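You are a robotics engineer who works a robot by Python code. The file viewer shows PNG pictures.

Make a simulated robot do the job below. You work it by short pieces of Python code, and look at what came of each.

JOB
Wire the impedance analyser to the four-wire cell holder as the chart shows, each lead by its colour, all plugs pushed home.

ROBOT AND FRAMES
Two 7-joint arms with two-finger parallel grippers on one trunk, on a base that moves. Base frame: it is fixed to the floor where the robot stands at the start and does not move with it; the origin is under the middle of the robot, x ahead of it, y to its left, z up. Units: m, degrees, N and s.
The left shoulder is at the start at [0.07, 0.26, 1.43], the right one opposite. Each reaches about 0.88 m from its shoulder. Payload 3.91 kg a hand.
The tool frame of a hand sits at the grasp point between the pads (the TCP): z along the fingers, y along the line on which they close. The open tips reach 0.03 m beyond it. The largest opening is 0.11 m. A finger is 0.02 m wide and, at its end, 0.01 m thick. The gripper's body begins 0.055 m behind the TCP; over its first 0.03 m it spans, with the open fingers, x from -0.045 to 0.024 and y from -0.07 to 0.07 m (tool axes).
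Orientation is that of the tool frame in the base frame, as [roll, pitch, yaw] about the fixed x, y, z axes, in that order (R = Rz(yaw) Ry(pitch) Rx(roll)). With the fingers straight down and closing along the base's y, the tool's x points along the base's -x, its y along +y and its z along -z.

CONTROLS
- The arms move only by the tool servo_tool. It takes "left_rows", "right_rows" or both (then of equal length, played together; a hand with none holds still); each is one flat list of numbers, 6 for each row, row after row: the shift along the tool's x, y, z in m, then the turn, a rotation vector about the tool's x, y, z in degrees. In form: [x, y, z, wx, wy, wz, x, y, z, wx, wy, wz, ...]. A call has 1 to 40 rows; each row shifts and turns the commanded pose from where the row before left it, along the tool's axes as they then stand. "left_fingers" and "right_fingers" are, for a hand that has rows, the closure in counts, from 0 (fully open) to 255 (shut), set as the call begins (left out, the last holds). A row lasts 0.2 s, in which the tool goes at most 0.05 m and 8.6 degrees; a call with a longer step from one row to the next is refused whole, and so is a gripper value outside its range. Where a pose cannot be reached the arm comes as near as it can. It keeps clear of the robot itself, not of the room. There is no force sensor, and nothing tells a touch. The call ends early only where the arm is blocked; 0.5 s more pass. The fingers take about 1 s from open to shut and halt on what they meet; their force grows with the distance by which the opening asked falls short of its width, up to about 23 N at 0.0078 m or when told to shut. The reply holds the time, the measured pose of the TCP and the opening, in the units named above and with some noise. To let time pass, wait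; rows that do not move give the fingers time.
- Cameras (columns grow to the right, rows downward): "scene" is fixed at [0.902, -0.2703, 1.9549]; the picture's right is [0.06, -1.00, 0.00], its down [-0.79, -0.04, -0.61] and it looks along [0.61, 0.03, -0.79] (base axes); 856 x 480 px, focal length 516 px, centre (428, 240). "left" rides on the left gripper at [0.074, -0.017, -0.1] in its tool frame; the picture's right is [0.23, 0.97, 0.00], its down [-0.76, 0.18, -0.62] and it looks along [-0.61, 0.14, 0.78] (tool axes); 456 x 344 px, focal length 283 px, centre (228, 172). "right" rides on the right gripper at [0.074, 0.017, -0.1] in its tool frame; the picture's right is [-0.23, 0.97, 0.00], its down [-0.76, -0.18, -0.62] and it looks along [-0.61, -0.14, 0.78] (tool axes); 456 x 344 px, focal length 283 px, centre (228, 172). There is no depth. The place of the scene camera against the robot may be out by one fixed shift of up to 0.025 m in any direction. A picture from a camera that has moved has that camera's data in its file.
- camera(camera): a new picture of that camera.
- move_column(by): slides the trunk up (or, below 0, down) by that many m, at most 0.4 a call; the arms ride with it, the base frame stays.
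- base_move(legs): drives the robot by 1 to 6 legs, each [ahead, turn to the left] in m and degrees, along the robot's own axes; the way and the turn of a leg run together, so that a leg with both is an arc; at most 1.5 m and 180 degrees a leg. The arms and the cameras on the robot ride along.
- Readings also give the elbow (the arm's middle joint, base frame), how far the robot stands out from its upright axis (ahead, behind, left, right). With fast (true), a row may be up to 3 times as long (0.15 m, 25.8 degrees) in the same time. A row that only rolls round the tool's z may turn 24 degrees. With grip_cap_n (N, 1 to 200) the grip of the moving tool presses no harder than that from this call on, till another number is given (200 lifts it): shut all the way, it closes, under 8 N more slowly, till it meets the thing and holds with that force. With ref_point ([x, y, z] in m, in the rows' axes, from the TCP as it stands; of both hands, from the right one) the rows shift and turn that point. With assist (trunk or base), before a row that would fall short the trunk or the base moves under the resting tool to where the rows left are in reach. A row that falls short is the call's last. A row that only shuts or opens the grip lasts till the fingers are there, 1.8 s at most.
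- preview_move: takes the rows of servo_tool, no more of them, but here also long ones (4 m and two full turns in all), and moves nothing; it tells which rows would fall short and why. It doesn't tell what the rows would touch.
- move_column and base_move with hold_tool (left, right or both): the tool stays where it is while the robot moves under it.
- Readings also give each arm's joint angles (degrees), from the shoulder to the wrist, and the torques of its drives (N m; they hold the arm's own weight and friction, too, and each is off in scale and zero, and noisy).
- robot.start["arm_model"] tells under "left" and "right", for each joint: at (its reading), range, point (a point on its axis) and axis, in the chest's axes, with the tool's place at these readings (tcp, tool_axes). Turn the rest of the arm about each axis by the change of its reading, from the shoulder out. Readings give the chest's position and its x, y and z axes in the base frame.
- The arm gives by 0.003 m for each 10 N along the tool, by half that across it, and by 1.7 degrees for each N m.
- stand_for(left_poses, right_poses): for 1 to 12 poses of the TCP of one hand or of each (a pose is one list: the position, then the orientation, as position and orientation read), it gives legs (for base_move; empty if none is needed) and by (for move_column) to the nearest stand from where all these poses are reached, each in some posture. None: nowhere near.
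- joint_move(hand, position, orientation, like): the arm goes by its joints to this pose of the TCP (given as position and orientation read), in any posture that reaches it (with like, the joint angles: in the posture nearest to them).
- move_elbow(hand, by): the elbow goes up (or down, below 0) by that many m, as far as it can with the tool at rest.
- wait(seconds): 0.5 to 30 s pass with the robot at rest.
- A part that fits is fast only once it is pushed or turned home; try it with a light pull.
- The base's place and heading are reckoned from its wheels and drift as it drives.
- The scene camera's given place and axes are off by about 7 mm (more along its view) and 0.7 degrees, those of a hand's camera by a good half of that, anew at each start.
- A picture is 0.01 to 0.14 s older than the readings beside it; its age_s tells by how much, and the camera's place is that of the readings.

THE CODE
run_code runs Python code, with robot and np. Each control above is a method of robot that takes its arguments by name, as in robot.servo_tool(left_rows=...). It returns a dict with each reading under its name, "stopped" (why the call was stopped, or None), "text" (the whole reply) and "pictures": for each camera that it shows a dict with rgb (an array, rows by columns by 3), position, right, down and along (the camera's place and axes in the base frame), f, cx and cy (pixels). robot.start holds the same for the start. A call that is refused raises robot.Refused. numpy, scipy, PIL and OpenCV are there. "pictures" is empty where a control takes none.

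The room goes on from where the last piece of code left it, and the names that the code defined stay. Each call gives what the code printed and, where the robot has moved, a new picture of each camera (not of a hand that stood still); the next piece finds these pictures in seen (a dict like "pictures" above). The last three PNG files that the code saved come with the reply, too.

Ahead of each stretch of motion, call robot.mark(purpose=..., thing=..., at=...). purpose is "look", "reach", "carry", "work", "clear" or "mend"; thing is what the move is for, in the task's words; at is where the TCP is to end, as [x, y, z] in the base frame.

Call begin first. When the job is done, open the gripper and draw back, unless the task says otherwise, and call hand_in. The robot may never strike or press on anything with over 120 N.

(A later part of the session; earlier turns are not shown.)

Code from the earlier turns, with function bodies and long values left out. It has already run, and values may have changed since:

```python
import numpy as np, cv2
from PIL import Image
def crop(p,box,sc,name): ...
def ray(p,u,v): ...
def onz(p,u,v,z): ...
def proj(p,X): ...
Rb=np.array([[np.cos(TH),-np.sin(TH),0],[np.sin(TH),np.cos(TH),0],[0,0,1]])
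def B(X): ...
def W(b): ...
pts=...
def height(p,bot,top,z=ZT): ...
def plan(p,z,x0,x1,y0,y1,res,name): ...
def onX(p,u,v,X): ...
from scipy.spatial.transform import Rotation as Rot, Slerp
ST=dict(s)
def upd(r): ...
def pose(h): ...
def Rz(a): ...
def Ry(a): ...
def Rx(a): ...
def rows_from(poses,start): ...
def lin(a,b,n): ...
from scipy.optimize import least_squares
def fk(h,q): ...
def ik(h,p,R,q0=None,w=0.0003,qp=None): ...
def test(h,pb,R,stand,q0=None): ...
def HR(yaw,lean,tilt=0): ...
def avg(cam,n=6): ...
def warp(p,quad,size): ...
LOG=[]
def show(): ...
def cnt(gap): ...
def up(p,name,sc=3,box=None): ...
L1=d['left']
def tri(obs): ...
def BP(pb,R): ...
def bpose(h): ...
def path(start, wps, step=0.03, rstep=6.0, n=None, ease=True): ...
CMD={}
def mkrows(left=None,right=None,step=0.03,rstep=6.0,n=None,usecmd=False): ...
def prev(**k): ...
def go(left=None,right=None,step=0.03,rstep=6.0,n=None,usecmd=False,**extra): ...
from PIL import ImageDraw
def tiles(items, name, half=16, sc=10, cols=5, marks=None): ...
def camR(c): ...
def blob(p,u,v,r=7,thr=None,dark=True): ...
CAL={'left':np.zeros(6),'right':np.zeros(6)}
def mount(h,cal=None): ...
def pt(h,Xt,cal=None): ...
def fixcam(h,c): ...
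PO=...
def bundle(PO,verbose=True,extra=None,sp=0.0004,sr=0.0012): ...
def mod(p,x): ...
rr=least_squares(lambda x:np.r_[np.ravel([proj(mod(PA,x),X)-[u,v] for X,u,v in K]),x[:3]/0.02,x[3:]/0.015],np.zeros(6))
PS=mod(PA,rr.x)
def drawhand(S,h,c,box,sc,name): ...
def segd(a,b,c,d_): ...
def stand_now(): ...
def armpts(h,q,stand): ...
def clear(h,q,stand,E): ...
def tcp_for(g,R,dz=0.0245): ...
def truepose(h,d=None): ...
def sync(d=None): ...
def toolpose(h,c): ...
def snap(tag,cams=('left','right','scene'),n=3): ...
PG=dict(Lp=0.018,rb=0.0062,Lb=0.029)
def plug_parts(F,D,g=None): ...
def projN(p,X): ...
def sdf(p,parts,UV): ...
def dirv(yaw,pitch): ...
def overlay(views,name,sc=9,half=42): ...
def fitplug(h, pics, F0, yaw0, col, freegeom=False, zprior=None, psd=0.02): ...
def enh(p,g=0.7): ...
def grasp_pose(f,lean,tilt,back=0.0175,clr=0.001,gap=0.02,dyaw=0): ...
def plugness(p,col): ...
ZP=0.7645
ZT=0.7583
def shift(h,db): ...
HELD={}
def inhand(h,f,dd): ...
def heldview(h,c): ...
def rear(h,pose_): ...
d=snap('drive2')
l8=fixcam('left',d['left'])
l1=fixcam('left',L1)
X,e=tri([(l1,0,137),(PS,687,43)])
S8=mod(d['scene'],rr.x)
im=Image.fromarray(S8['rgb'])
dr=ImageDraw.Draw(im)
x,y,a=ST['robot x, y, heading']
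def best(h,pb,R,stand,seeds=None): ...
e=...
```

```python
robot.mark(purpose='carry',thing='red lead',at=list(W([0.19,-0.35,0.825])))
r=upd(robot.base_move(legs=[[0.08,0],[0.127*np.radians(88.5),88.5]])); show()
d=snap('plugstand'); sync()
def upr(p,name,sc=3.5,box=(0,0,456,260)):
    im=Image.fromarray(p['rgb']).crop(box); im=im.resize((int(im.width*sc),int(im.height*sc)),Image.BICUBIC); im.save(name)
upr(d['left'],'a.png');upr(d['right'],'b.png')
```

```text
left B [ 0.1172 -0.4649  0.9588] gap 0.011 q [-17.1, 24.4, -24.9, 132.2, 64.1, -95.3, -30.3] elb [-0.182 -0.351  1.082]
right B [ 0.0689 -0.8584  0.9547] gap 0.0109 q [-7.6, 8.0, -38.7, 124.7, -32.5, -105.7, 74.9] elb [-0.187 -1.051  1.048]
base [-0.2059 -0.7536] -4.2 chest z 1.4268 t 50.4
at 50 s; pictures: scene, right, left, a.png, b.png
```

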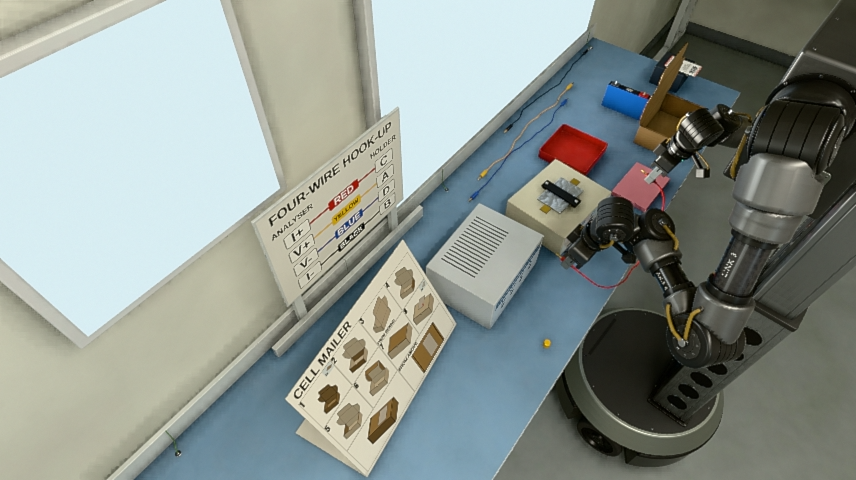

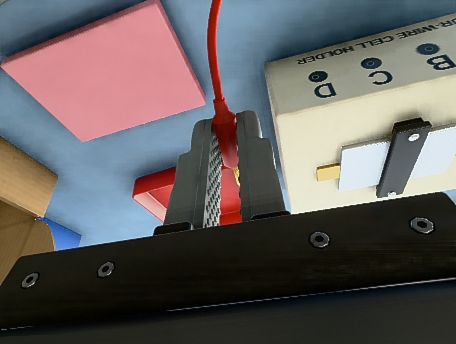

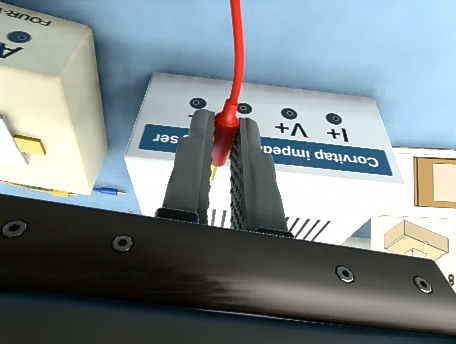

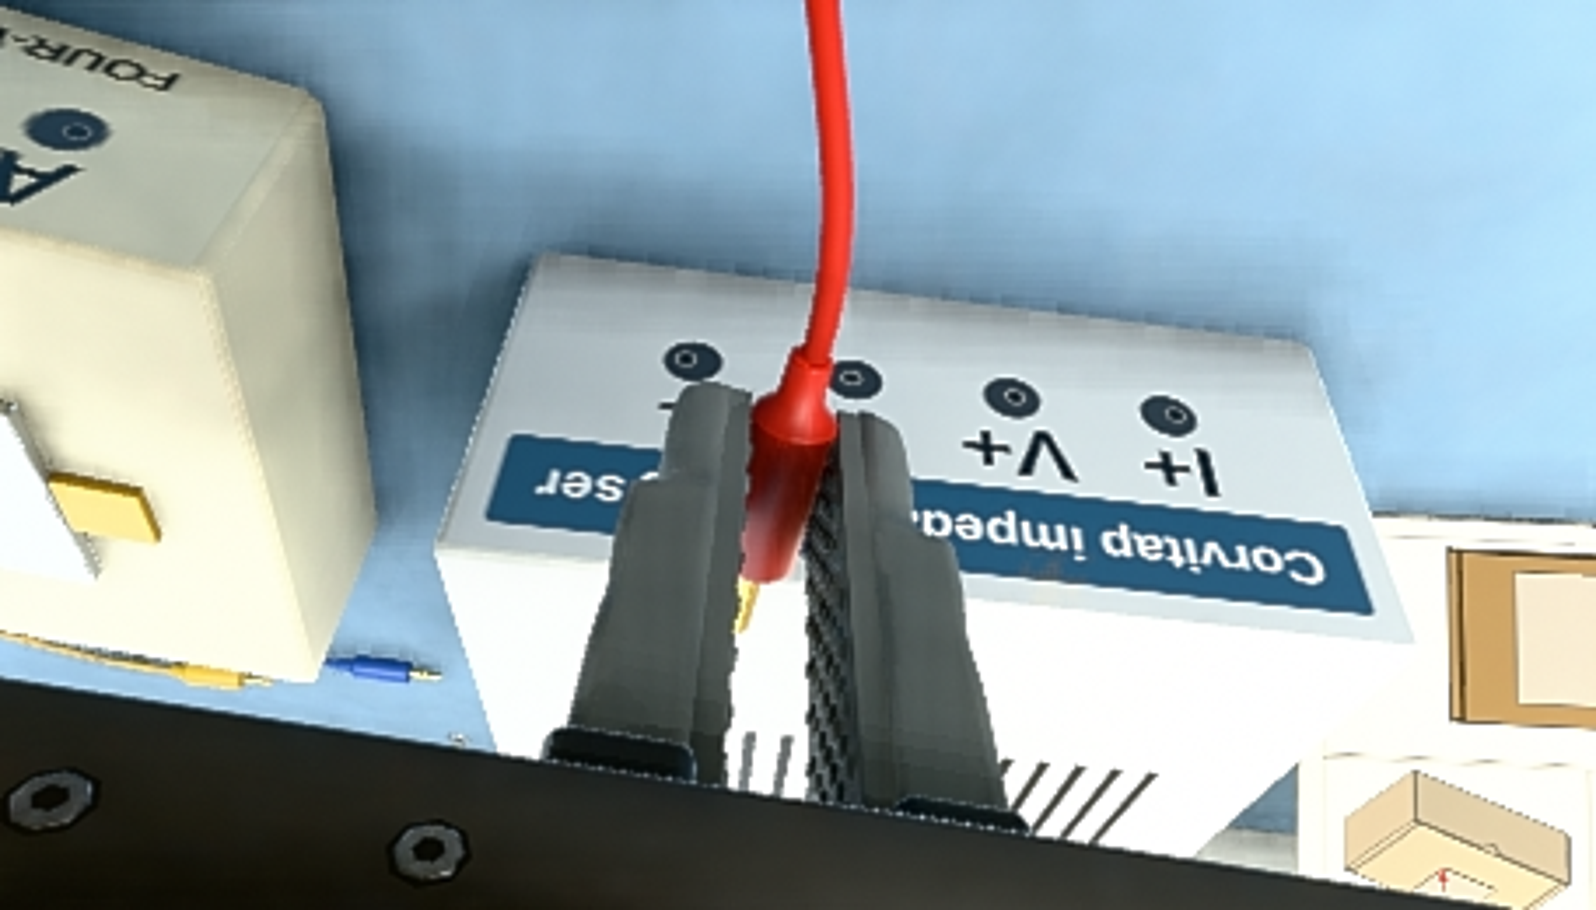

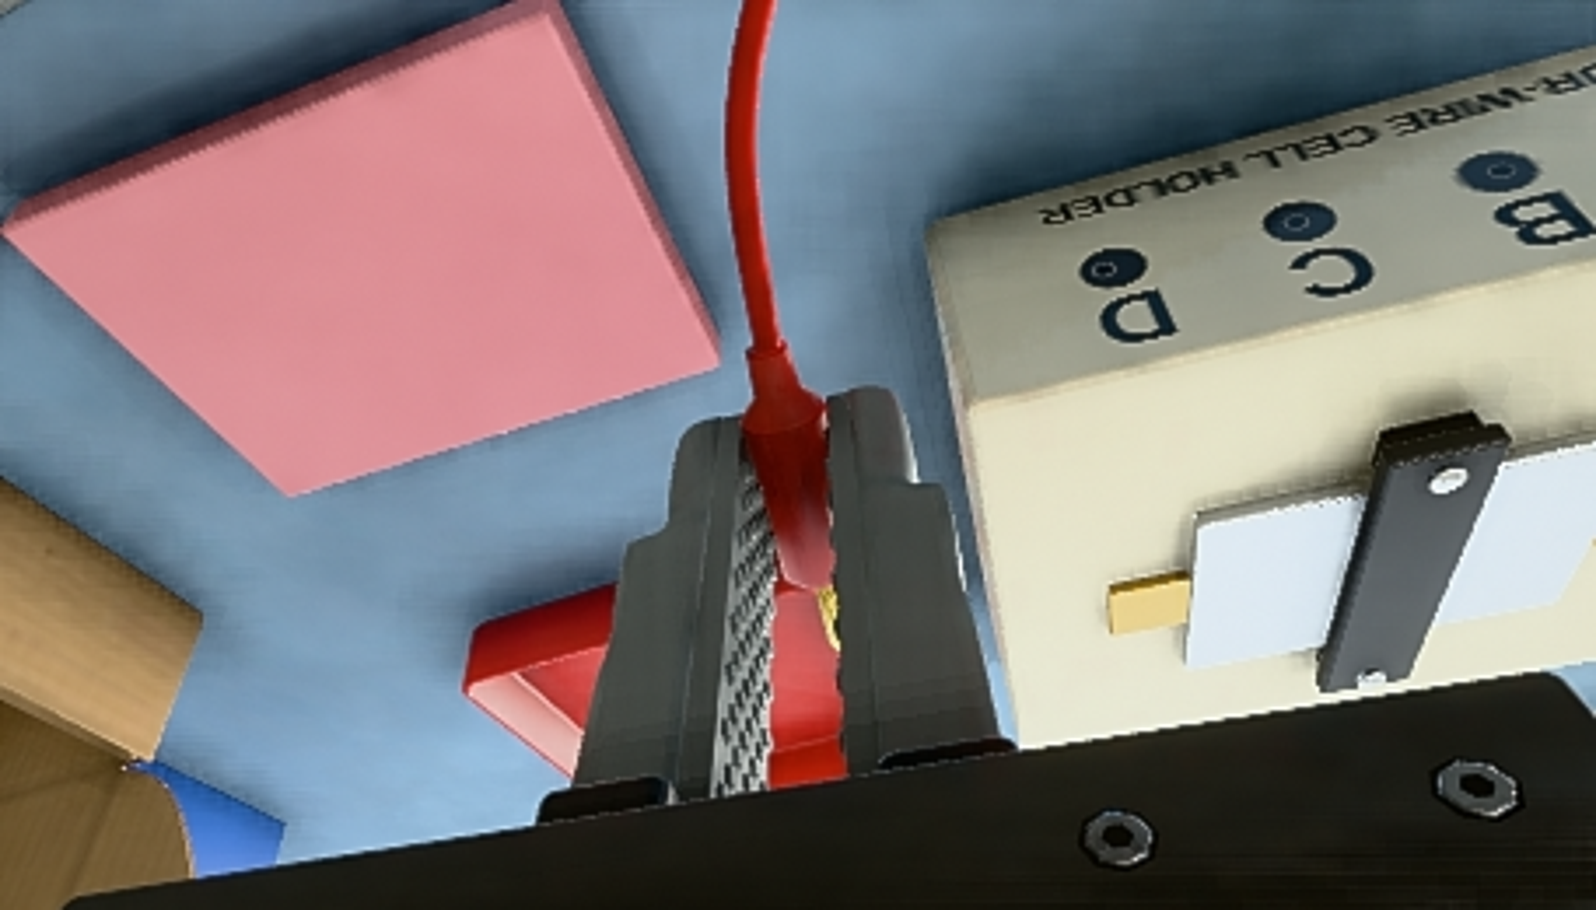

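```python
L9,R9=d['left'],d['right']
it=[(enh(L9),334,118.5),(enh(L9),289.3,113.7),(enh(L9),244,108.5),(enh(L9),198,103),(enh(L9),19,37),(enh(R9),428,49),(enh(R9),371.5,63),(enh(R9),318,76.5)]
tiles([x+([],) for x in it],'a.png',half=15,sc=13,cols=4)
```

```text
at 50 s; pictures: a.png
```

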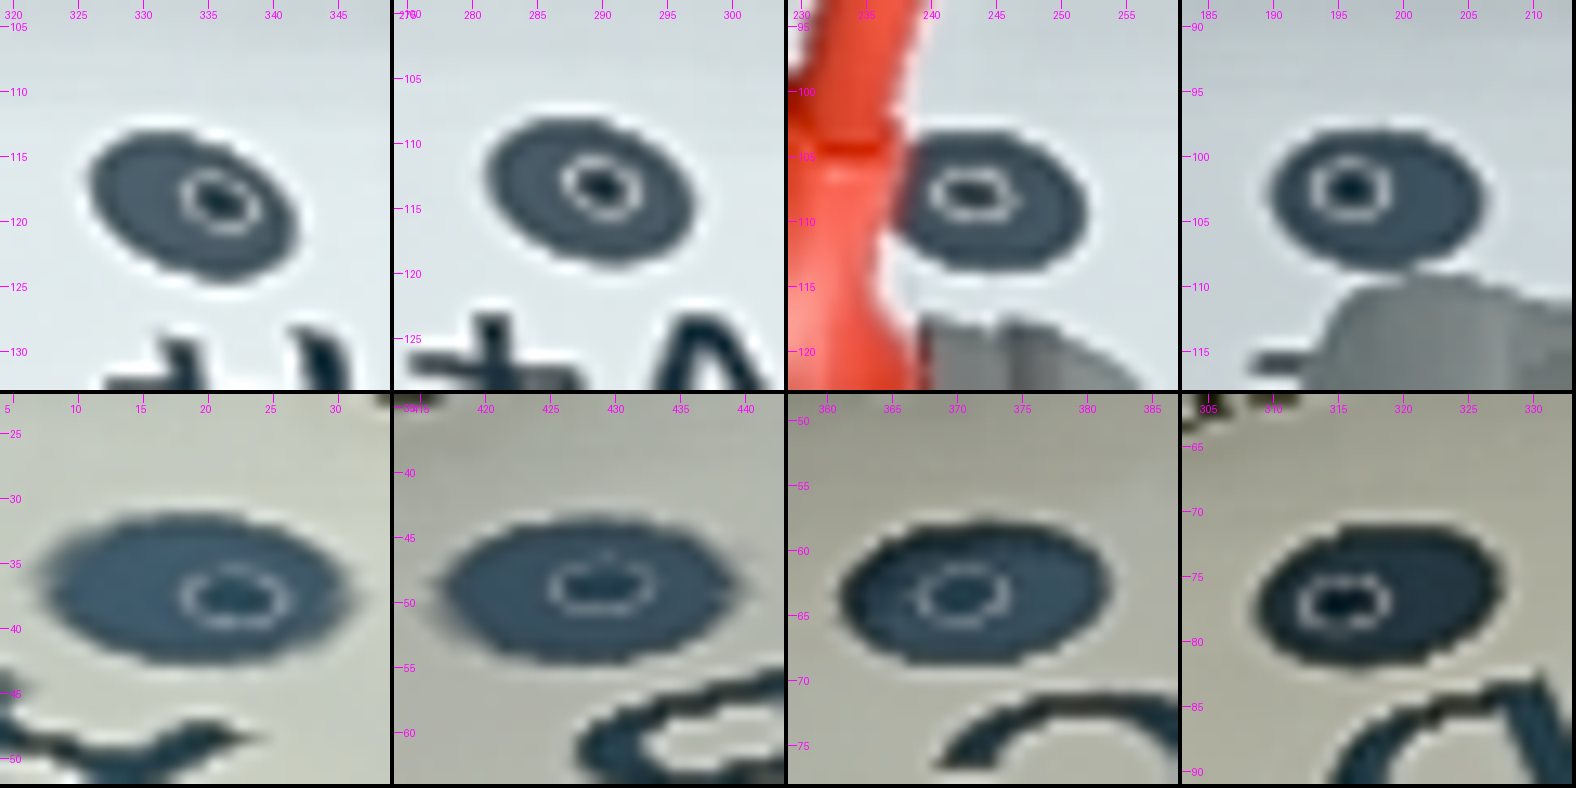

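```python
def ring(p,u,v,ax=None,show=False):
    # fit a bright elliptical ring with dark middle around (u,v)
    g=p['rgb'].astype(float).mean(2)
    from scipy.ndimage import map_coordinates
    from scipy.optimize import minimize
    t=np.linspace(0,2*np.pi,40,endpoint=False); C=np.c_[np.cos(t),np.sin(t)]
    u0,v0=int(u)-16,int(v)-16; G=np.pad(g,20,mode='edge')[v0+20:v0+53,u0+20:u0+53]
    def sc(c):
        a=c+C@ax.T; b=c+0.4*C@ax.T
        return -(map_coordinates(G,[a[:,1]-.5-v0,a[:,0]-.5-u0],order=3).mean()-0.5*map_coordinates(G,[b[:,1]-.5-v0,b[:,0]-.5-u0],order=3).mean())
    c0=min([np.array([u+i,v+j]) for i in (-1,0,1) for j in (-1,0,1)],key=sc)
    o=minimize(sc,c0,method='Nelder-Mead',options=dict(xatol=0.02,fatol=0.01,initial_simplex=c0+np.array([[0,0],[.5,0],[0,.5]])))
    return o.x
def ringax(cam,J,yaw,r_=0.0026):
    e1=Rb@dirv(np.radians(yaw+90),0); c=proj(cam,J); return np.c_[proj(cam,J+e1*r_)-c,proj(cam,J+[0,0,r_])-c]
ZJ=0.7995
J={}
l9=fixcam('left',L9);r9=fixcam('right',R9)
JO={}
for n,h,c,u,v in [('I+','left',L9,335.9,118.5),('V+','left',L9,289.9,113.4),('V-','left',L9,243.1,108),('I-','left',L9,196,102.4),('A','left',L9,22,37.6),('B','right',R9,429,48.7),('C','right',R9,370.4,63.3),('D','right',R9,315.5,76.9)]:
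    cam=fixcam(h,c); X=onz(cam,u,v,ZJ); uv=ring(c,u,v,ringax(cam,X,2 if len(n)>1 else -7)); J[n]=onz(cam,*uv,ZJ); JO[n]=[(h,c,*uv)]; print(n,uv.round(2),B(J[n]))
def yaw_of(a,b): dd=B(J[a])-B(J[b]); return np.degrees(np.arctan2(dd[1],dd[0]))-90
print(yaw_of('I+','I-'),yaw_of('B','D'),yaw_of('A','D'))
print('bottom edges',B(onz(l9,153,72.5,ZT)),B(onz(l9,373,98,ZT)),B(onz(r9,265,63,ZT)),B(onz(r9,456,13.3,ZT)))
print('blue tip',B(onz(l9,126,193,ZP)),'yel tip',B(onz(l9,78,194.5,ZP)))
YAW={'an':yaw_of('I+','I-'),'ho':yaw_of('A','D')}
def plug_pose(h,Jw,yaw,gap,off=(0,0),pitch=0):
    # tool pose that puts the pin's tip 'gap' in front of the jack, offset (left, up)
    F,D=HELD[h]; lean=np.degrees(np.arctan2(D[2],-D[0])); dy=np.degrees(np.arcsin(D[1]))
    R=Rb@HR(yaw-dy,lean+pitch); a=Rb@dirv(np.radians(yaw),0); l_=Rb@dirv(np.radians(yaw+90),0)
    tip=Jw-a*gap+l_*off[0]+np.array([0,0,off[1]]); return tip-R@(F+D*PG['Lp']),R
pl=plug_pose('left',J['I+'],YAW['an'],0.03,(0,0.055),4);pr_=plug_pose('right',J['C'],YAW['ho'],0.03,(0,0.055),5)
print(B(pl[0]),B(pr_[0]),np.linalg.norm(rear('left',pl)-rear('right',pr_)))
for h,p_,n in (('left',pl,'I+'),('right',pr_,'C')): print(h,[pt(h,p_[1].T@(J[k]-p_[0])).round() for k in J])
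prev(left=[pl],right=[pr_],usecmd=True,n=8)
```

```text
I+ [335.96 118.61] [ 0.2166 -0.3377  0.7995]
V+ [289.97 113.37] [ 0.2189 -0.3887  0.7995]
V- [243.16 107.98] [ 0.221  -0.4398  0.7995]
I- [196.03 102.65] [ 0.2233 -0.4905  0.7995]
A [22.08 37.74] [ 0.1782 -0.6486  0.7995]
B [428.93  48.89] [ 0.1729 -0.6918  0.7995]
C [370.49  63.54] [ 0.167  -0.7424  0.7995]
D [315.49  77.1 ] [ 0.1608 -0.7931  0.7995]
2.504824834524186 -6.81382960101773 -6.864857594506532
bottom edges [ 0.2248 -0.5448  0.7583] [ 0.2129 -0.2869  0.7583] [ 0.1531 -0.8363  0.7583] [ 0.1763 -0.6494  0.7583]
blue tip [ 0.5    -0.6148  0.7645] yel tip [ 0.5288 -0.7112  0.7645]
[ 0.1477 -0.3407  0.8782] [ 0.1025 -0.7346  0.8771] 0.39388620477933217
left [array([209., 150.]), array([145., 138.]), array([ 77., 125.]), array([  4., 111.]), array([-359.,  -31.]), array([-493.,  -74.]), array([-679., -133.]), array([-913., -207.])]
right [array([900.,  44.]), array([783.,  76.]), array([681., 103.]), array([591., 127.]), array([367., 141.]), array([309., 151.]), array([245., 163.]), array([184., 174.])]
preview 8 rows: every row is in reach
at 50 s; pictures: scene
```

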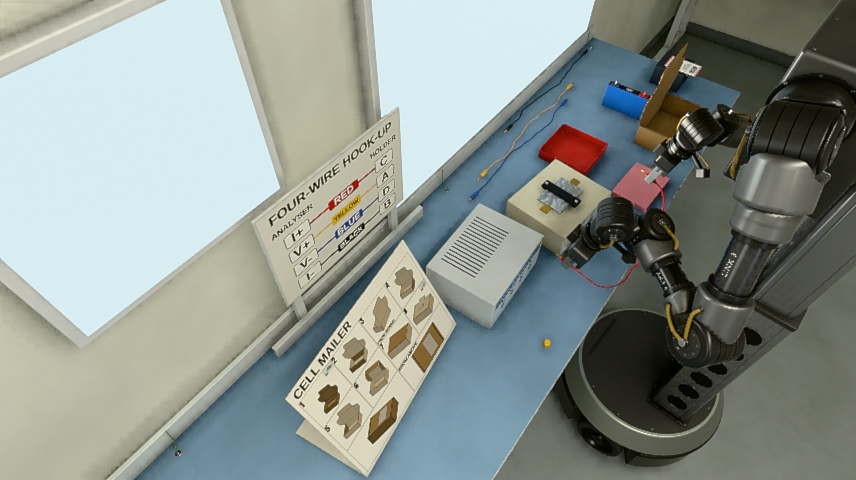

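```python
pl=plug_pose('left',J['I+'],YAW['an'],0.035,(0,0.04),3);pr_=plug_pose('right',J['C'],YAW['ho'],0.035,(0,0.04),4)
robot.mark(purpose='carry',thing='red lead plugs to jacks I+ and C',at=list(pl[0]))
r=go(left=[pl],right=[pr_],usecmd=True,n=8); show()
d=snap('redpre'); sync(); L10,R10=d['left'],d['right']
upr(d['left'],'a.png');upr(d['right'],'b.png')
```

```text
left err mm [1.  0.3 0.2] deg [-0.1 -0.  -0.1]
right err mm [-1.2  1.8 -1.5] deg [-0.1 -0.1 -0.2]
left B [ 0.1441 -0.3406  0.864 ] gap 0.011 q [-1.3, -4.0, 27.8, 101.5, 65.4, -90.3, -86.6] elb [-0.101 -0.511  1.046]
right B [ 0.0967 -0.7322  0.8612] gap 0.0109 q [4.1, -5.5, -46.5, 88.6, -30.3, -94.5, 79.4] elb [-0.103 -0.964  1.054]
base [-0.206  -0.7536] -4.2 chest z 1.4243 t 52.6
at 53 s; pictures: scene, right, left, a.png, b.png
```

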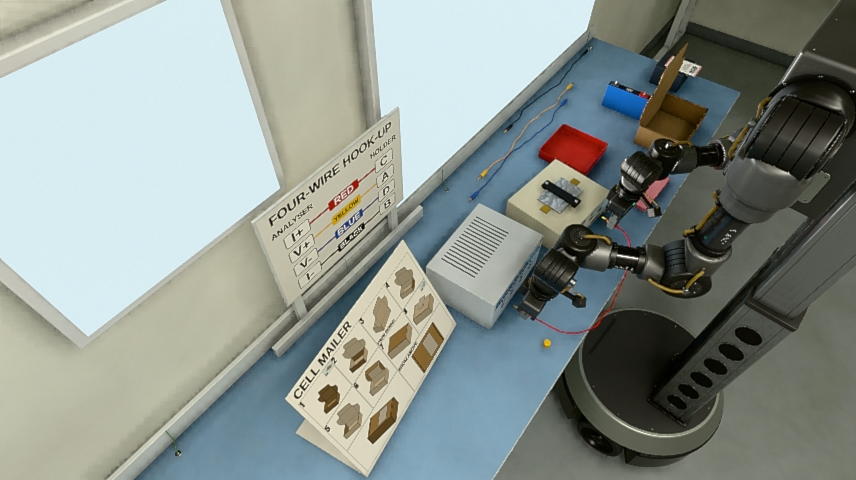

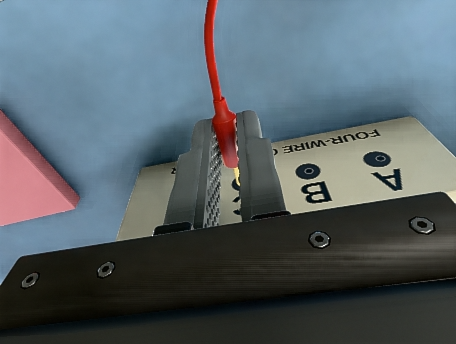

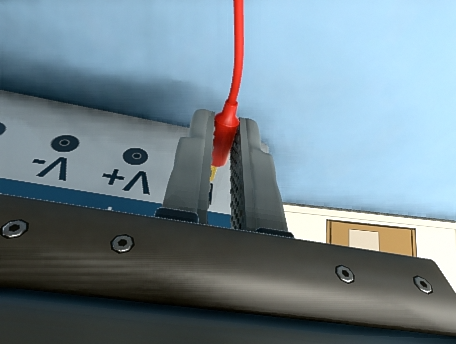

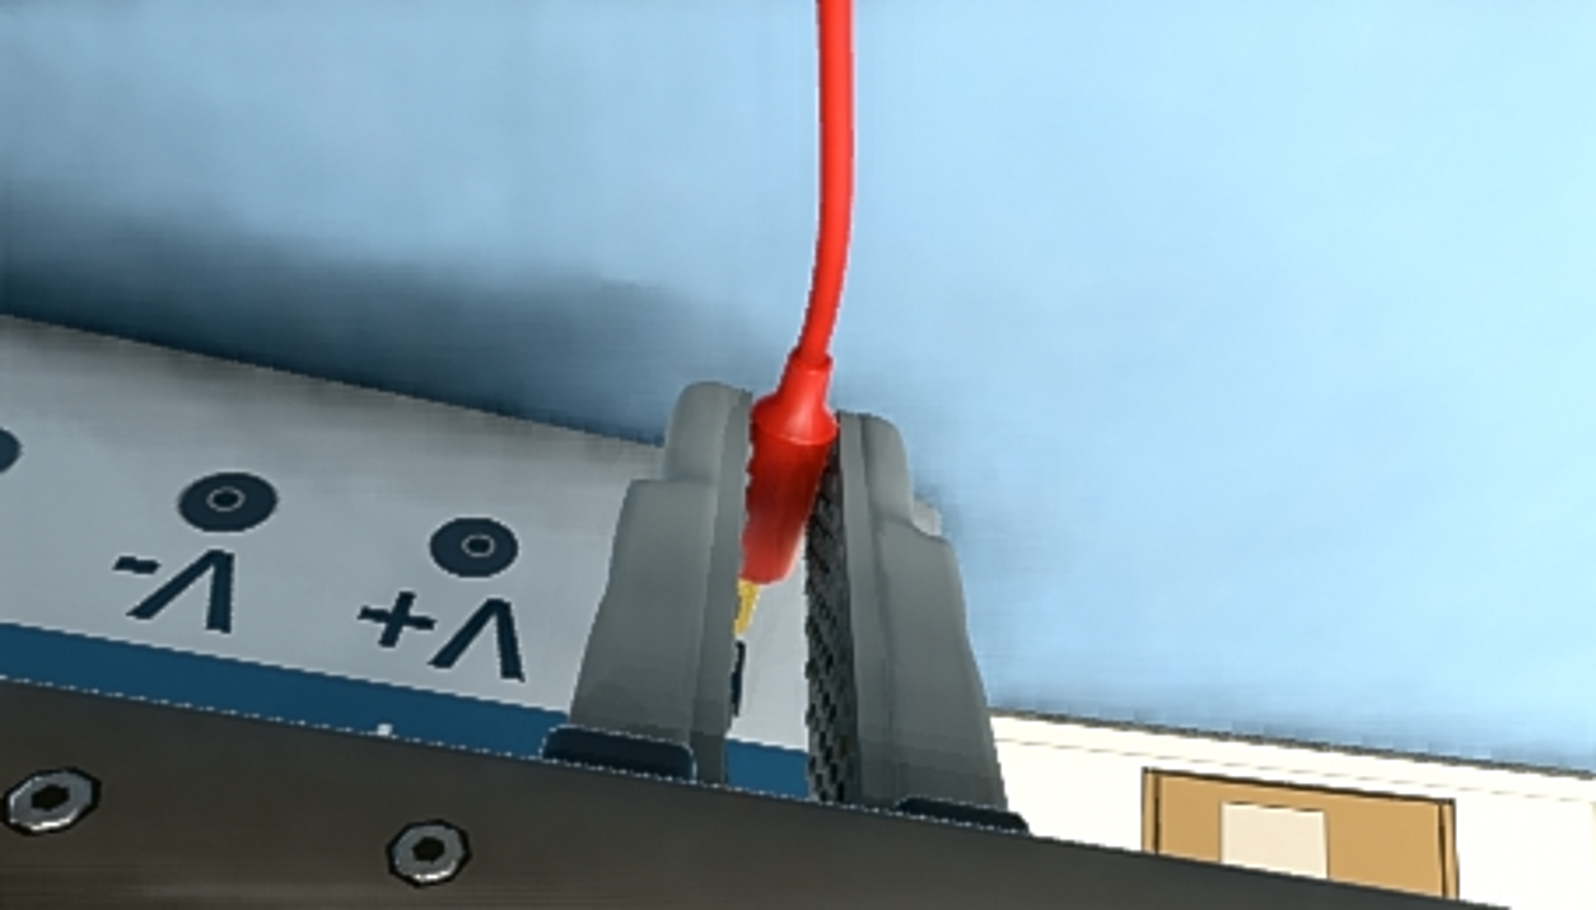

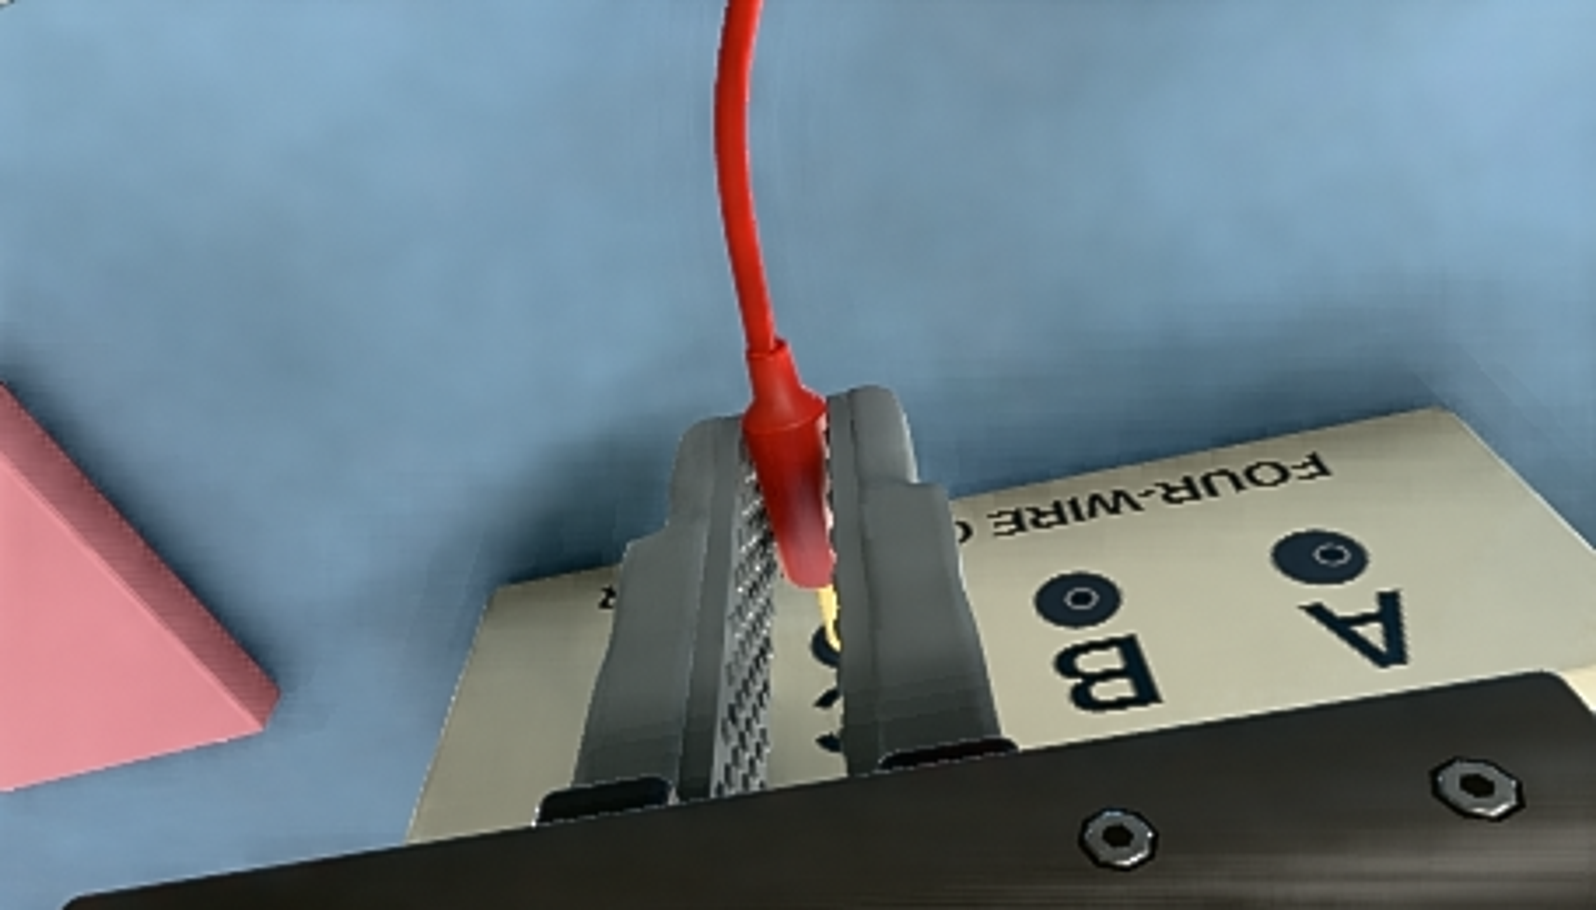

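```python
def addring(n,h,c,u=None,v=None,JOd=None):
    cam=fixcam(h,c); 
    if u is None: u,v=proj(cam,J[n])
    uv=ring(c,u,v,ringax(cam,J[n],YAW['an' if len(n)>1 else 'ho'])); (JO if JOd is None else JOd)[n].append((h,c,*uv)); print(n,h,uv.round(2),'pred',proj(cam,J[n]).round(1)); return (enh(c),*uv)
it=[addring('V+','left',L10,136.6,155.8),addring('V-','left',L10,64.5,142.4),addring('A','right',R10,380,158.3),addring('B','right',R10,308.8,171)]
tiles(it,'a.png',half=18,sc=11,cols=4)
_tri=tri
def tri(obs):
    if len(obs)==1: return onz(*obs[0],0.803),None
    return _tri(obs)
AN=['I+','V+','V-','I-'];HO=['A','B','C','D']
def rowcon(X,sets=('',)):
    o=[]
    for sfx in sets:
      for row in (AN,HO):
        P_=[X[k+sfx] for k in row]
        o+=list((P_[0]-2*P_[1]+P_[2])/0.00003)+list((P_[1]-2*P_[2]+P_[3])/0.00003)+[(P_[0][2]-P_[3][2])/0.00005]
    return o
def con(X): return [(X[k][2]-X['rt'][2])/0.0003 for k in ('lt','bt','yt')]+[(X['v1'][2]-X[k][2])/0.0002 for k in ('v2','v3')]+rowcon(X)
Xs=bundle({**PO,**JO},extra=con)
for row in (AN,HO): print('pitch',np.linalg.norm(Xs[row[0]]-Xs[row[3]])/3)
```

```text
V+ left [136.83 155.93] pred [139.6 156.3]
V- left [ 64.53 142.76] pred [ 68.4 143.3]
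A right [380.53 158.5 ] pred [371.4 161.4]
B right [309.   171.04] pred [311.5 171.7]
rms fing 0.28 screws 0.04 pts 0.13 (px) max pts 0.41366582254025275
left [ 1.29  2.52 -0.01] [-0.11  0.02  0.03] sd [0.42 0.22 0.79] [0.12 0.09 0.05]
right [ 2.09 -0.57 -2.11] [ 0.02  0.29 -0.1 ] sd [0.43 0.24 0.8 ] [0.12 0.09 0.05]
geom [ 29.75   9.74   0.69  23.77 -64.21  45.41  24.92] [0.79 0.1  0.17]
v1 [ 0.2748 -0.3334  0.8841] [0.6 0.8 0.9]
v2 [ 0.3742 -0.329   0.8841] [0.6 0.7 0.9]
v3 [ 0.2834 -0.5016  0.8841] [1.  1.3 0.9]
bt [ 0.485  -0.6214  0.7658] [1.7 1.4 1.2]
yt [ 0.5145 -0.7179  0.7658] [2.4 1.7 1.2]
h1 [0.1924 0.6175 0.7691] [3.4 1.2 2.5]
h2 [0.1923 0.5768 0.7697] [3.1 1.1 2.4]
ab [ 0.3884 -0.2881  0.7567] [0.6 1.2 2.3]
wb [0.598  0.364  0.7633] [1.1 1.3 2. ]
we [0.5996 0.3593 0.8186] [0.9 1.1 1.4]
lt [0.5173 0.3043 0.7658] [0.9 0.6 1.2]
rt [ 0.4937 -0.3399  0.7658] [0.7 0.7 1.2]
I+ [ 0.2122 -0.34    0.8041] [0.6 1.2 1.4]
V+ [ 0.2143 -0.39    0.8041] [0.7 1.  1.4]
V- [ 0.2164 -0.44    0.8041] [0.9 0.9 1.4]
I- [ 0.2186 -0.49    0.8041] [1.1 0.8 1.4]
A [ 0.1739 -0.6444  0.8046] [0.6 0.7 1.1]
B [ 0.1681 -0.6941  0.8046] [0.6 0.6 1.1]
C [ 0.1623 -0.7438  0.8046] [0.6 0.7 1.1]
D [ 0.1565 -0.7935  0.8046] [0.7 0.8 1.1]
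pitch 0.05006106207650766
pitch 0.05006334439047286
at 53 s; pictures: a.png
```

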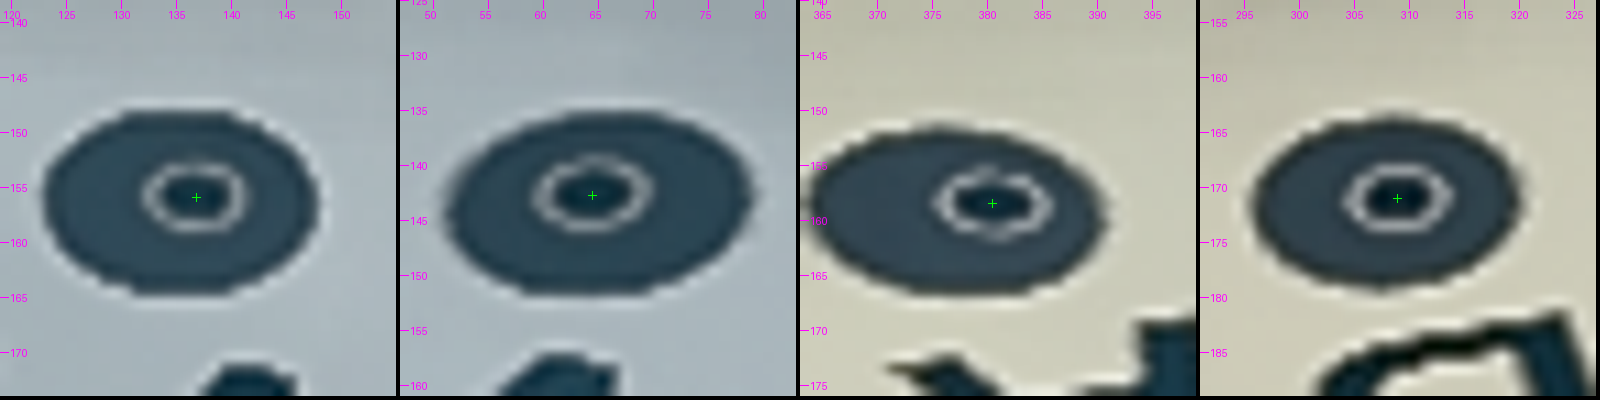

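```python
def pitchcon(X,sets=('',)): return [(np.linalg.norm(X[r_[0]+f_]-X[r_[3]+f_])-0.15)/0.00005 for r_ in (AN,HO) for f_ in sets]+[(X['A'+f_][2]-X['I+'+f_][2])/0.0003 for f_ in sets]
def con2(X): return con(X)+pitchcon(X)+[(X['A'][2]-X['rt'][2]-0.039)/0.001,(X['v1'][2]-X['I+'][2]-0.08)/0.001]
Xs=bundle({**PO,**JO},extra=con2,verbose=False); print(CAL,[(k,B(Xs[k])) for k in ('I+','C','rt','v1')])
for k in J: J[k]=Xs[k]
YAW={'an':yaw_of('I+','I-'),'ho':yaw_of('A','D')};print(YAW)
ZP=Xs['rt'][2];ZT=ZP-0.006
def toolcam(h,c):
    t,R=mount(h); o=dict(c); o.update(position=t,right=R[:,0],down=R[:,1],along=R[:,2]); return o
def fitheld(h,c,col,F0,D0,zsd=0.00003,psd=0.003,gap=0.011,store=True,cut=None):
    cam=toolcam(h,c); m=plugness(c,col); sg=-1 if h=='left' else 1
    a=proj(cam,[0.0097,sg*gap/2,0.03]);b=proj(cam,[0.0097,sg*gap/2,-0.03]); nrm=np.array([b[1]-a[1],a[0]-b[0]]);nrm/=np.linalg.norm(nrm)
    if nrm[0]*sg>0: nrm=-nrm
    p0=np.arctan2(D0[2],-D0[0]); zc=(F0+D0*(-F0[0]/D0[0]))[2]
    def un(y): return y[:3],np.array([-np.cos(y[3])*np.cos(y[4]),np.sin(y[4]),np.sin(y[3])*np.cos(y[4])])
    x=np.r_[F0,p0,0,0.2]
    for soft,band in ((1.0,5),(0.45,2.5)):
        F,D=un(x); parts=plug_parts(F,D); uu,vv=np.meshgrid(np.arange(180,280),np.arange(80,205)); UV=np.c_[uu.ravel(),vv.ravel()]
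        sd_=sdf(cam,parts,UV+.5); e=proj(cam,F-D*(PG['Lb']+0.002)); t=proj(cam,F)-e
        k=(np.abs(sd_)<band)&((UV+.5-e)@t>-250)&((UV+.5-a)@nrm>1.5)
        if cut: k&=UV[:,1]<cut
        mm=cv2.GaussianBlur(m,(0,0),1.2) if soft>0.5 else m; U=UV[k]+.5; M=mm[UV[k,1],UV[k,0]]
        def f(y):
            F,D=un(y); return np.r_[(1/(1+np.exp((sdf(cam,plug_parts(F,D),U)-y[5])/soft))-M)/0.3,((F+D*(-F[0]/D[0]))[2]-zc)/zsd,(y[3]-p0)/psd,y[1]/0.0003,y[4]/0.01,(y[5]-0.1)/0.15]
        o=least_squares(f,x,x_scale=[1e-3]*3+[.02,.02,.3]); x=o.x
    F,D=un(x); print(h,'held F',(F*1000).round(2),'lean %.1f yaw %.1f'%tuple(np.degrees(x[3:5])),'tip',((F+D*PG['Lp'])*1000).round(2),'dil %.2f rms %.2f'%(x[5],np.std(o.fun)*.3))
    if store: HELD[h]=(F,D)
    return cam,F,D
dg=[e for e in LOG if e['tag']=='redgrip'][0]
def held0(h,dg,back=0.0175):
    p,R=truepose(h,dg); k=(p[2]-ZP)/-R[2,2]; D=np.array([-R[2,2],0,R[2,0]]); D=-D*np.sign(D[0])/np.linalg.norm(D)
    return np.array([0,0,k])+D*back,D
V=[]
for h,c in (('right',R10),('left',L10)):
    F0,D0=held0(h,dg); print(F0,D0); fitheld(h,c,'red',F0,D0,zsd=0.003,psd=0.1,store=False); V.append(fitheld(h,c,'red',F0,D0))
overlay(V,'a.png',sc=7,half=56)
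```

```text
rms fing 0.28 screws 0.04 pts 0.13 (px) max pts 0.4154128252390592
{'left': array([ 0.0013,  0.0025,  0.    , -0.0021,  0.0002,  0.0005]), 'right': array([ 0.0021, -0.0005, -0.0021,  0.0002,  0.0049, -0.0017])} [('I+', array([ 0.212 , -0.3401,  0.8044])), ('C', array([ 0.1624, -0.7438,  0.8044])), ('rt', array([ 0.4937, -0.34  ,  0.7656])), ('v1', array([ 0.2749, -0.3333,  0.8842]))]
{'an': np.float64(2.4078036299717382), 'ho': np.float64(-6.614687435251355)}
[-0.0175  0.      0.0239] [-0.9994 -0.     -0.0342]
right held F [-16.34   0.32  18.71] lean -12.3 yaw 0.3 tip [-32.05   0.4   15.28] dil 0.15 rms 0.21
right held F [-17.39  -0.4   23.89] lean -2.0 yaw -1.2 tip [-33.45  -0.74  23.33] dil 0.37 rms 0.19
[-0.0174  0.      0.0272] [-0.9948 -0.      0.1023]
left held F [-18.61   0.25  28.43] lean 5.5 yaw -0.5 tip [-34.61   0.13  29.96] dil 0.12 rms 0.12
left held F [-17.82   0.14  27.24] lean 5.9 yaw -0.3 tip [-33.81   0.04  28.89] dil -0.00 rms 0.12
at 53 s; pictures: a.png
```

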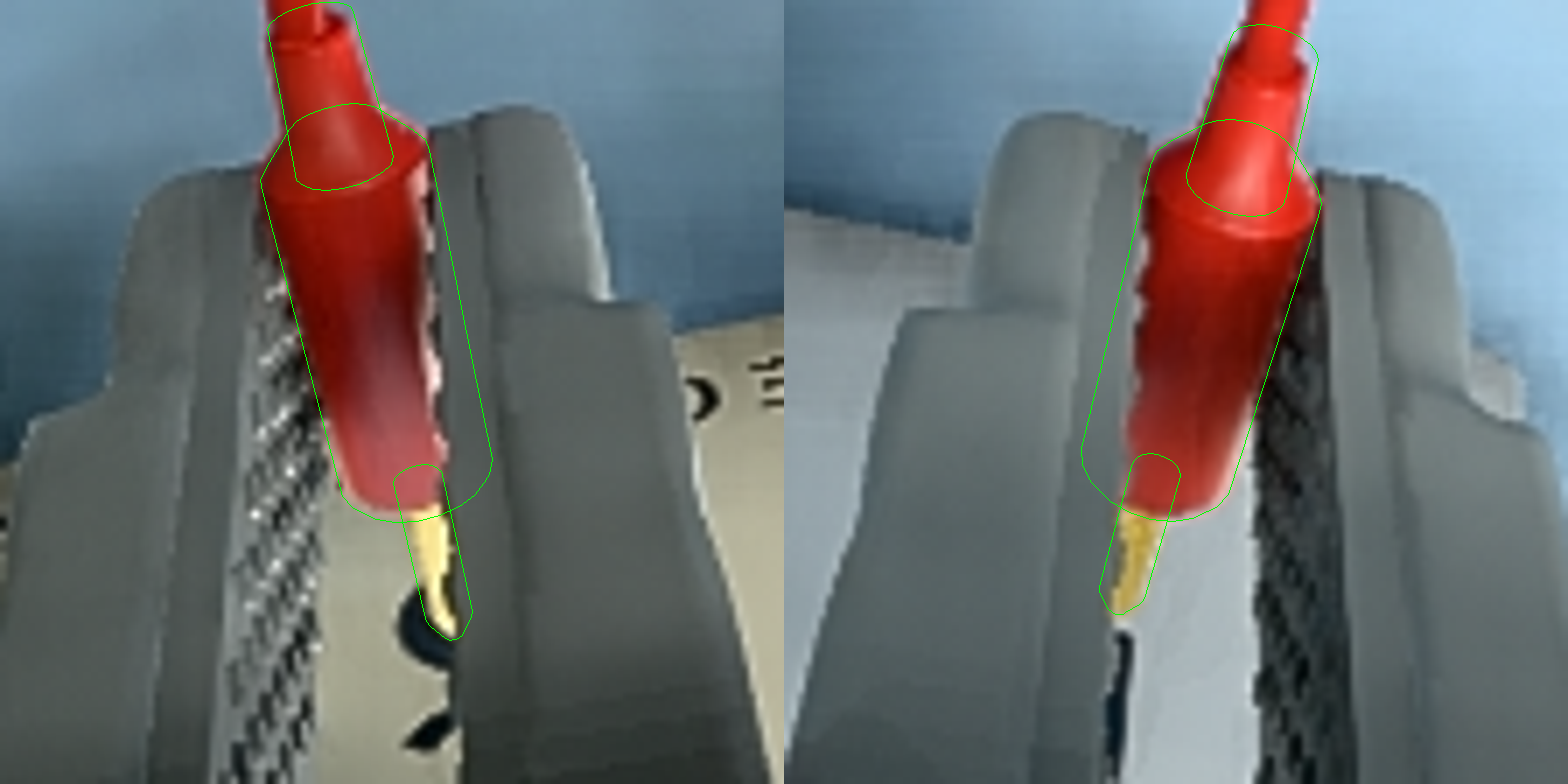

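```python
du=[e for e in LOG if e['tag']=='redup'][0]
V=[]
for h in ('right','left'):
    F0,D0=held0(h,dg); fitheld(h,du[h],'red',F0,D0,zsd=0.003,psd=0.1,store=False); V.append(fitheld(h,du[h],'red',F0,D0))
def visible(h,uv,gap=0.011):
    u,v=uv
    if not(8<u<448 and 8<v<((195+u*0.14) if h=='left' else (256-u*0.15))-8): return False
    lo,hi=(178-(v-110)*0.27,262+(v-120)*0.27) if h=='left' else (190-(v-120)*0.27,266+(v-110)*0.24)
    ex=(gap-0.011)*1150
    return v<100 or u<lo-5-ex or u>hi+5+ex
def locate(h,c,names=None,sp=0.002,gap=0.011,name=None):
    cam=fixcam(h,c); p,R=toolpose(h,c); obs=[];it=[]
    for n in names or J:
        uv=proj(cam,J[n])
        if (J[n]-cam['position'])@cam['along']>0 and visible(h,uv,gap):
            ax=ringax(cam,J[n],YAW['an' if len(n)>1 else 'ho']); uv2=ring(c,*uv,ax); uv2=ring(c,*uv2,ax); obs.append((n,uv2)); it.append((enh(c),*uv2))
    def f(x):
        Rr=R@Rot.from_rotvec(x[3:]).as_matrix()
        return np.r_[np.ravel([(pt(h,Rr.T@(J[n]-p-x[:3]))-uv)/0.2 for n,uv in obs]),x[:3]/sp,x[3:]/0.0012]
    o=least_squares(f,np.zeros(6),x_scale=1e-3); x=o.x
    print(h,'sees',[(n,uv.round(1).tolist()) for n,uv in obs],'shift mm',(Rb.T@x[:3]*1000).round(2),'res',(o.fun[:2*len(obs)]*.2).round(2))
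    if name and it: tiles(it,name,half=16,sc=8)
    return p+x[:3],R@Rot.from_rotvec(x[3:]).as_matrix(),obs
def jframe(n):
    y=np.radians(YAW['an' if len(n)>1 else 'ho']); return Rb@Rz(np.degrees(y))
def tiprel(h,p,R,n):
    F,D=HELD[h]; Q=jframe(n); t=Q.T@(p+R@(F+D*PG['Lp'])-J[n]); dd=Q.T@(R@D)
    print(h,'tip rel',n,'(in,left,up) mm',(t*1000).round(2),'angles yaw/pitch',np.degrees(dd[1:]).round(2)); return t
pl=plug_pose('left',J['I+'],YAW['an'],0.005);pr_=plug_pose('right',J['C'],YAW['ho'],0.005)
pl0=plug_pose('left',J['I+'],YAW['an'],0.018,(0,0.006));pr0=plug_pose('right',J['C'],YAW['ho'],0.018,(0,0.006))
for h,c in (('left',L10),('right',R10)):
    p,R,_=locate(h,c); CMD[h]=(p,R)
prev(left=[pl0,pl],right=[pr0,pr_],usecmd=True,n=6)
robot.mark(purpose='carry',thing='red lead plugs to jacks I+ and C',at=list(pl[0]))
r=go(left=[pl0,pl],right=[pr0,pr_],usecmd=True,n=6); show()
d=snap('redpre2')
for h,n,nm in (('left','I+','a.png'),('right','C','b.png')):
    p,R,ob=locate(h,d[h],name=nm); tiprel(h,p,R,n); tiprel(h,*truepose(h),n)
tiles([(d['left'],215,170,[proj(fixcam('left',d['left']),J['I+'])]),(d['right'],238,172,[proj(fixcam('right',d['right']),J['C'])])],'c.png',half=36,sc=11)
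```

```text
right held F [-16.68   0.04  24.67] lean 0.3 yaw 0.7 tip [-32.75   0.25  24.75] dil 0.16 rms 0.15
right held F [-16.54   0.09  23.95] lean -1.9 yaw 1.0 tip [-32.6    0.36  23.42] dil 0.03 rms 0.15
left held F [-18.05   0.11  27.92] lean 7.4 yaw -0.1 tip [-33.99   0.09  29.98] dil 0.07 rms 0.16
left held F [-17.88   0.08  27.26] lean 6.0 yaw -0.2 tip [-33.87   0.03  28.94] dil -0.10 rms 0.16
left sees [('V+', [136.8, 155.9]), ('V-', [64.5, 142.7])] shift mm [ 0.76 -0.35 -0.57] res [-0.03 -0.02  0.03  0.02]
right sees [('A', [380.6, 158.5]), ('B', [309.0, 171.0])] shift mm [ 1.07 -0.25 -0.25] res [-0.04 -0.07  0.04  0.07]
preview 6 rows: every row is in reach
left err mm [-2.6  0.4  1.1] deg [-0.  -0.1 -0. ]
right err mm [-0.4 -1.2 -1.3] deg [0.1 0.4 0.2]
left B [ 0.1678 -0.3415  0.8307] gap 0.011 q [5.9, -7.0, 34.9, 90.9, 59.9, -82.7, -87.9] elb [-0.057 -0.534  1.056]
right B [ 0.1255 -0.7405  0.8276] gap 0.0109 q [7.3, -7.9, -40.6, 77.1, -30.0, -89.3, 74.8] elb [-0.081 -0.95   1.057]
base [-0.2059 -0.7536] -4.2 chest z 1.4243 t 54.5
left sees [('V+', [126.2, 172.1]), ('V-', [35.9, 156.3])] shift mm [ 0.02 -0.8  -0.08] res [-0.   -0.03 -0.    0.03]
left tip rel I+ (in,left,up) mm [-7.45 -0.3   1.07] angles yaw/pitch [0.07 0.15]
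left tip rel I+ (in,left,up) mm [-7.44  0.49  1.15] angles yaw/pitch [0.07 0.15]
right sees [('A', [426.9, 157.4]), ('B', [332.4, 174.6])] shift mm [0.18 0.34 0.07] res [-0.03 -0.13  0.03  0.14]
right tip rel C (in,left,up) mm [-5.09 -1.93 -0.78] angles yaw/pitch [-0.21 -0.37]
right tip rel C (in,left,up) mm [-5.23 -2.29 -0.85] angles yaw/pitch [-0.23 -0.37]
at 54 s; pictures: scene, right, left, a.png, b.png, c.png
```

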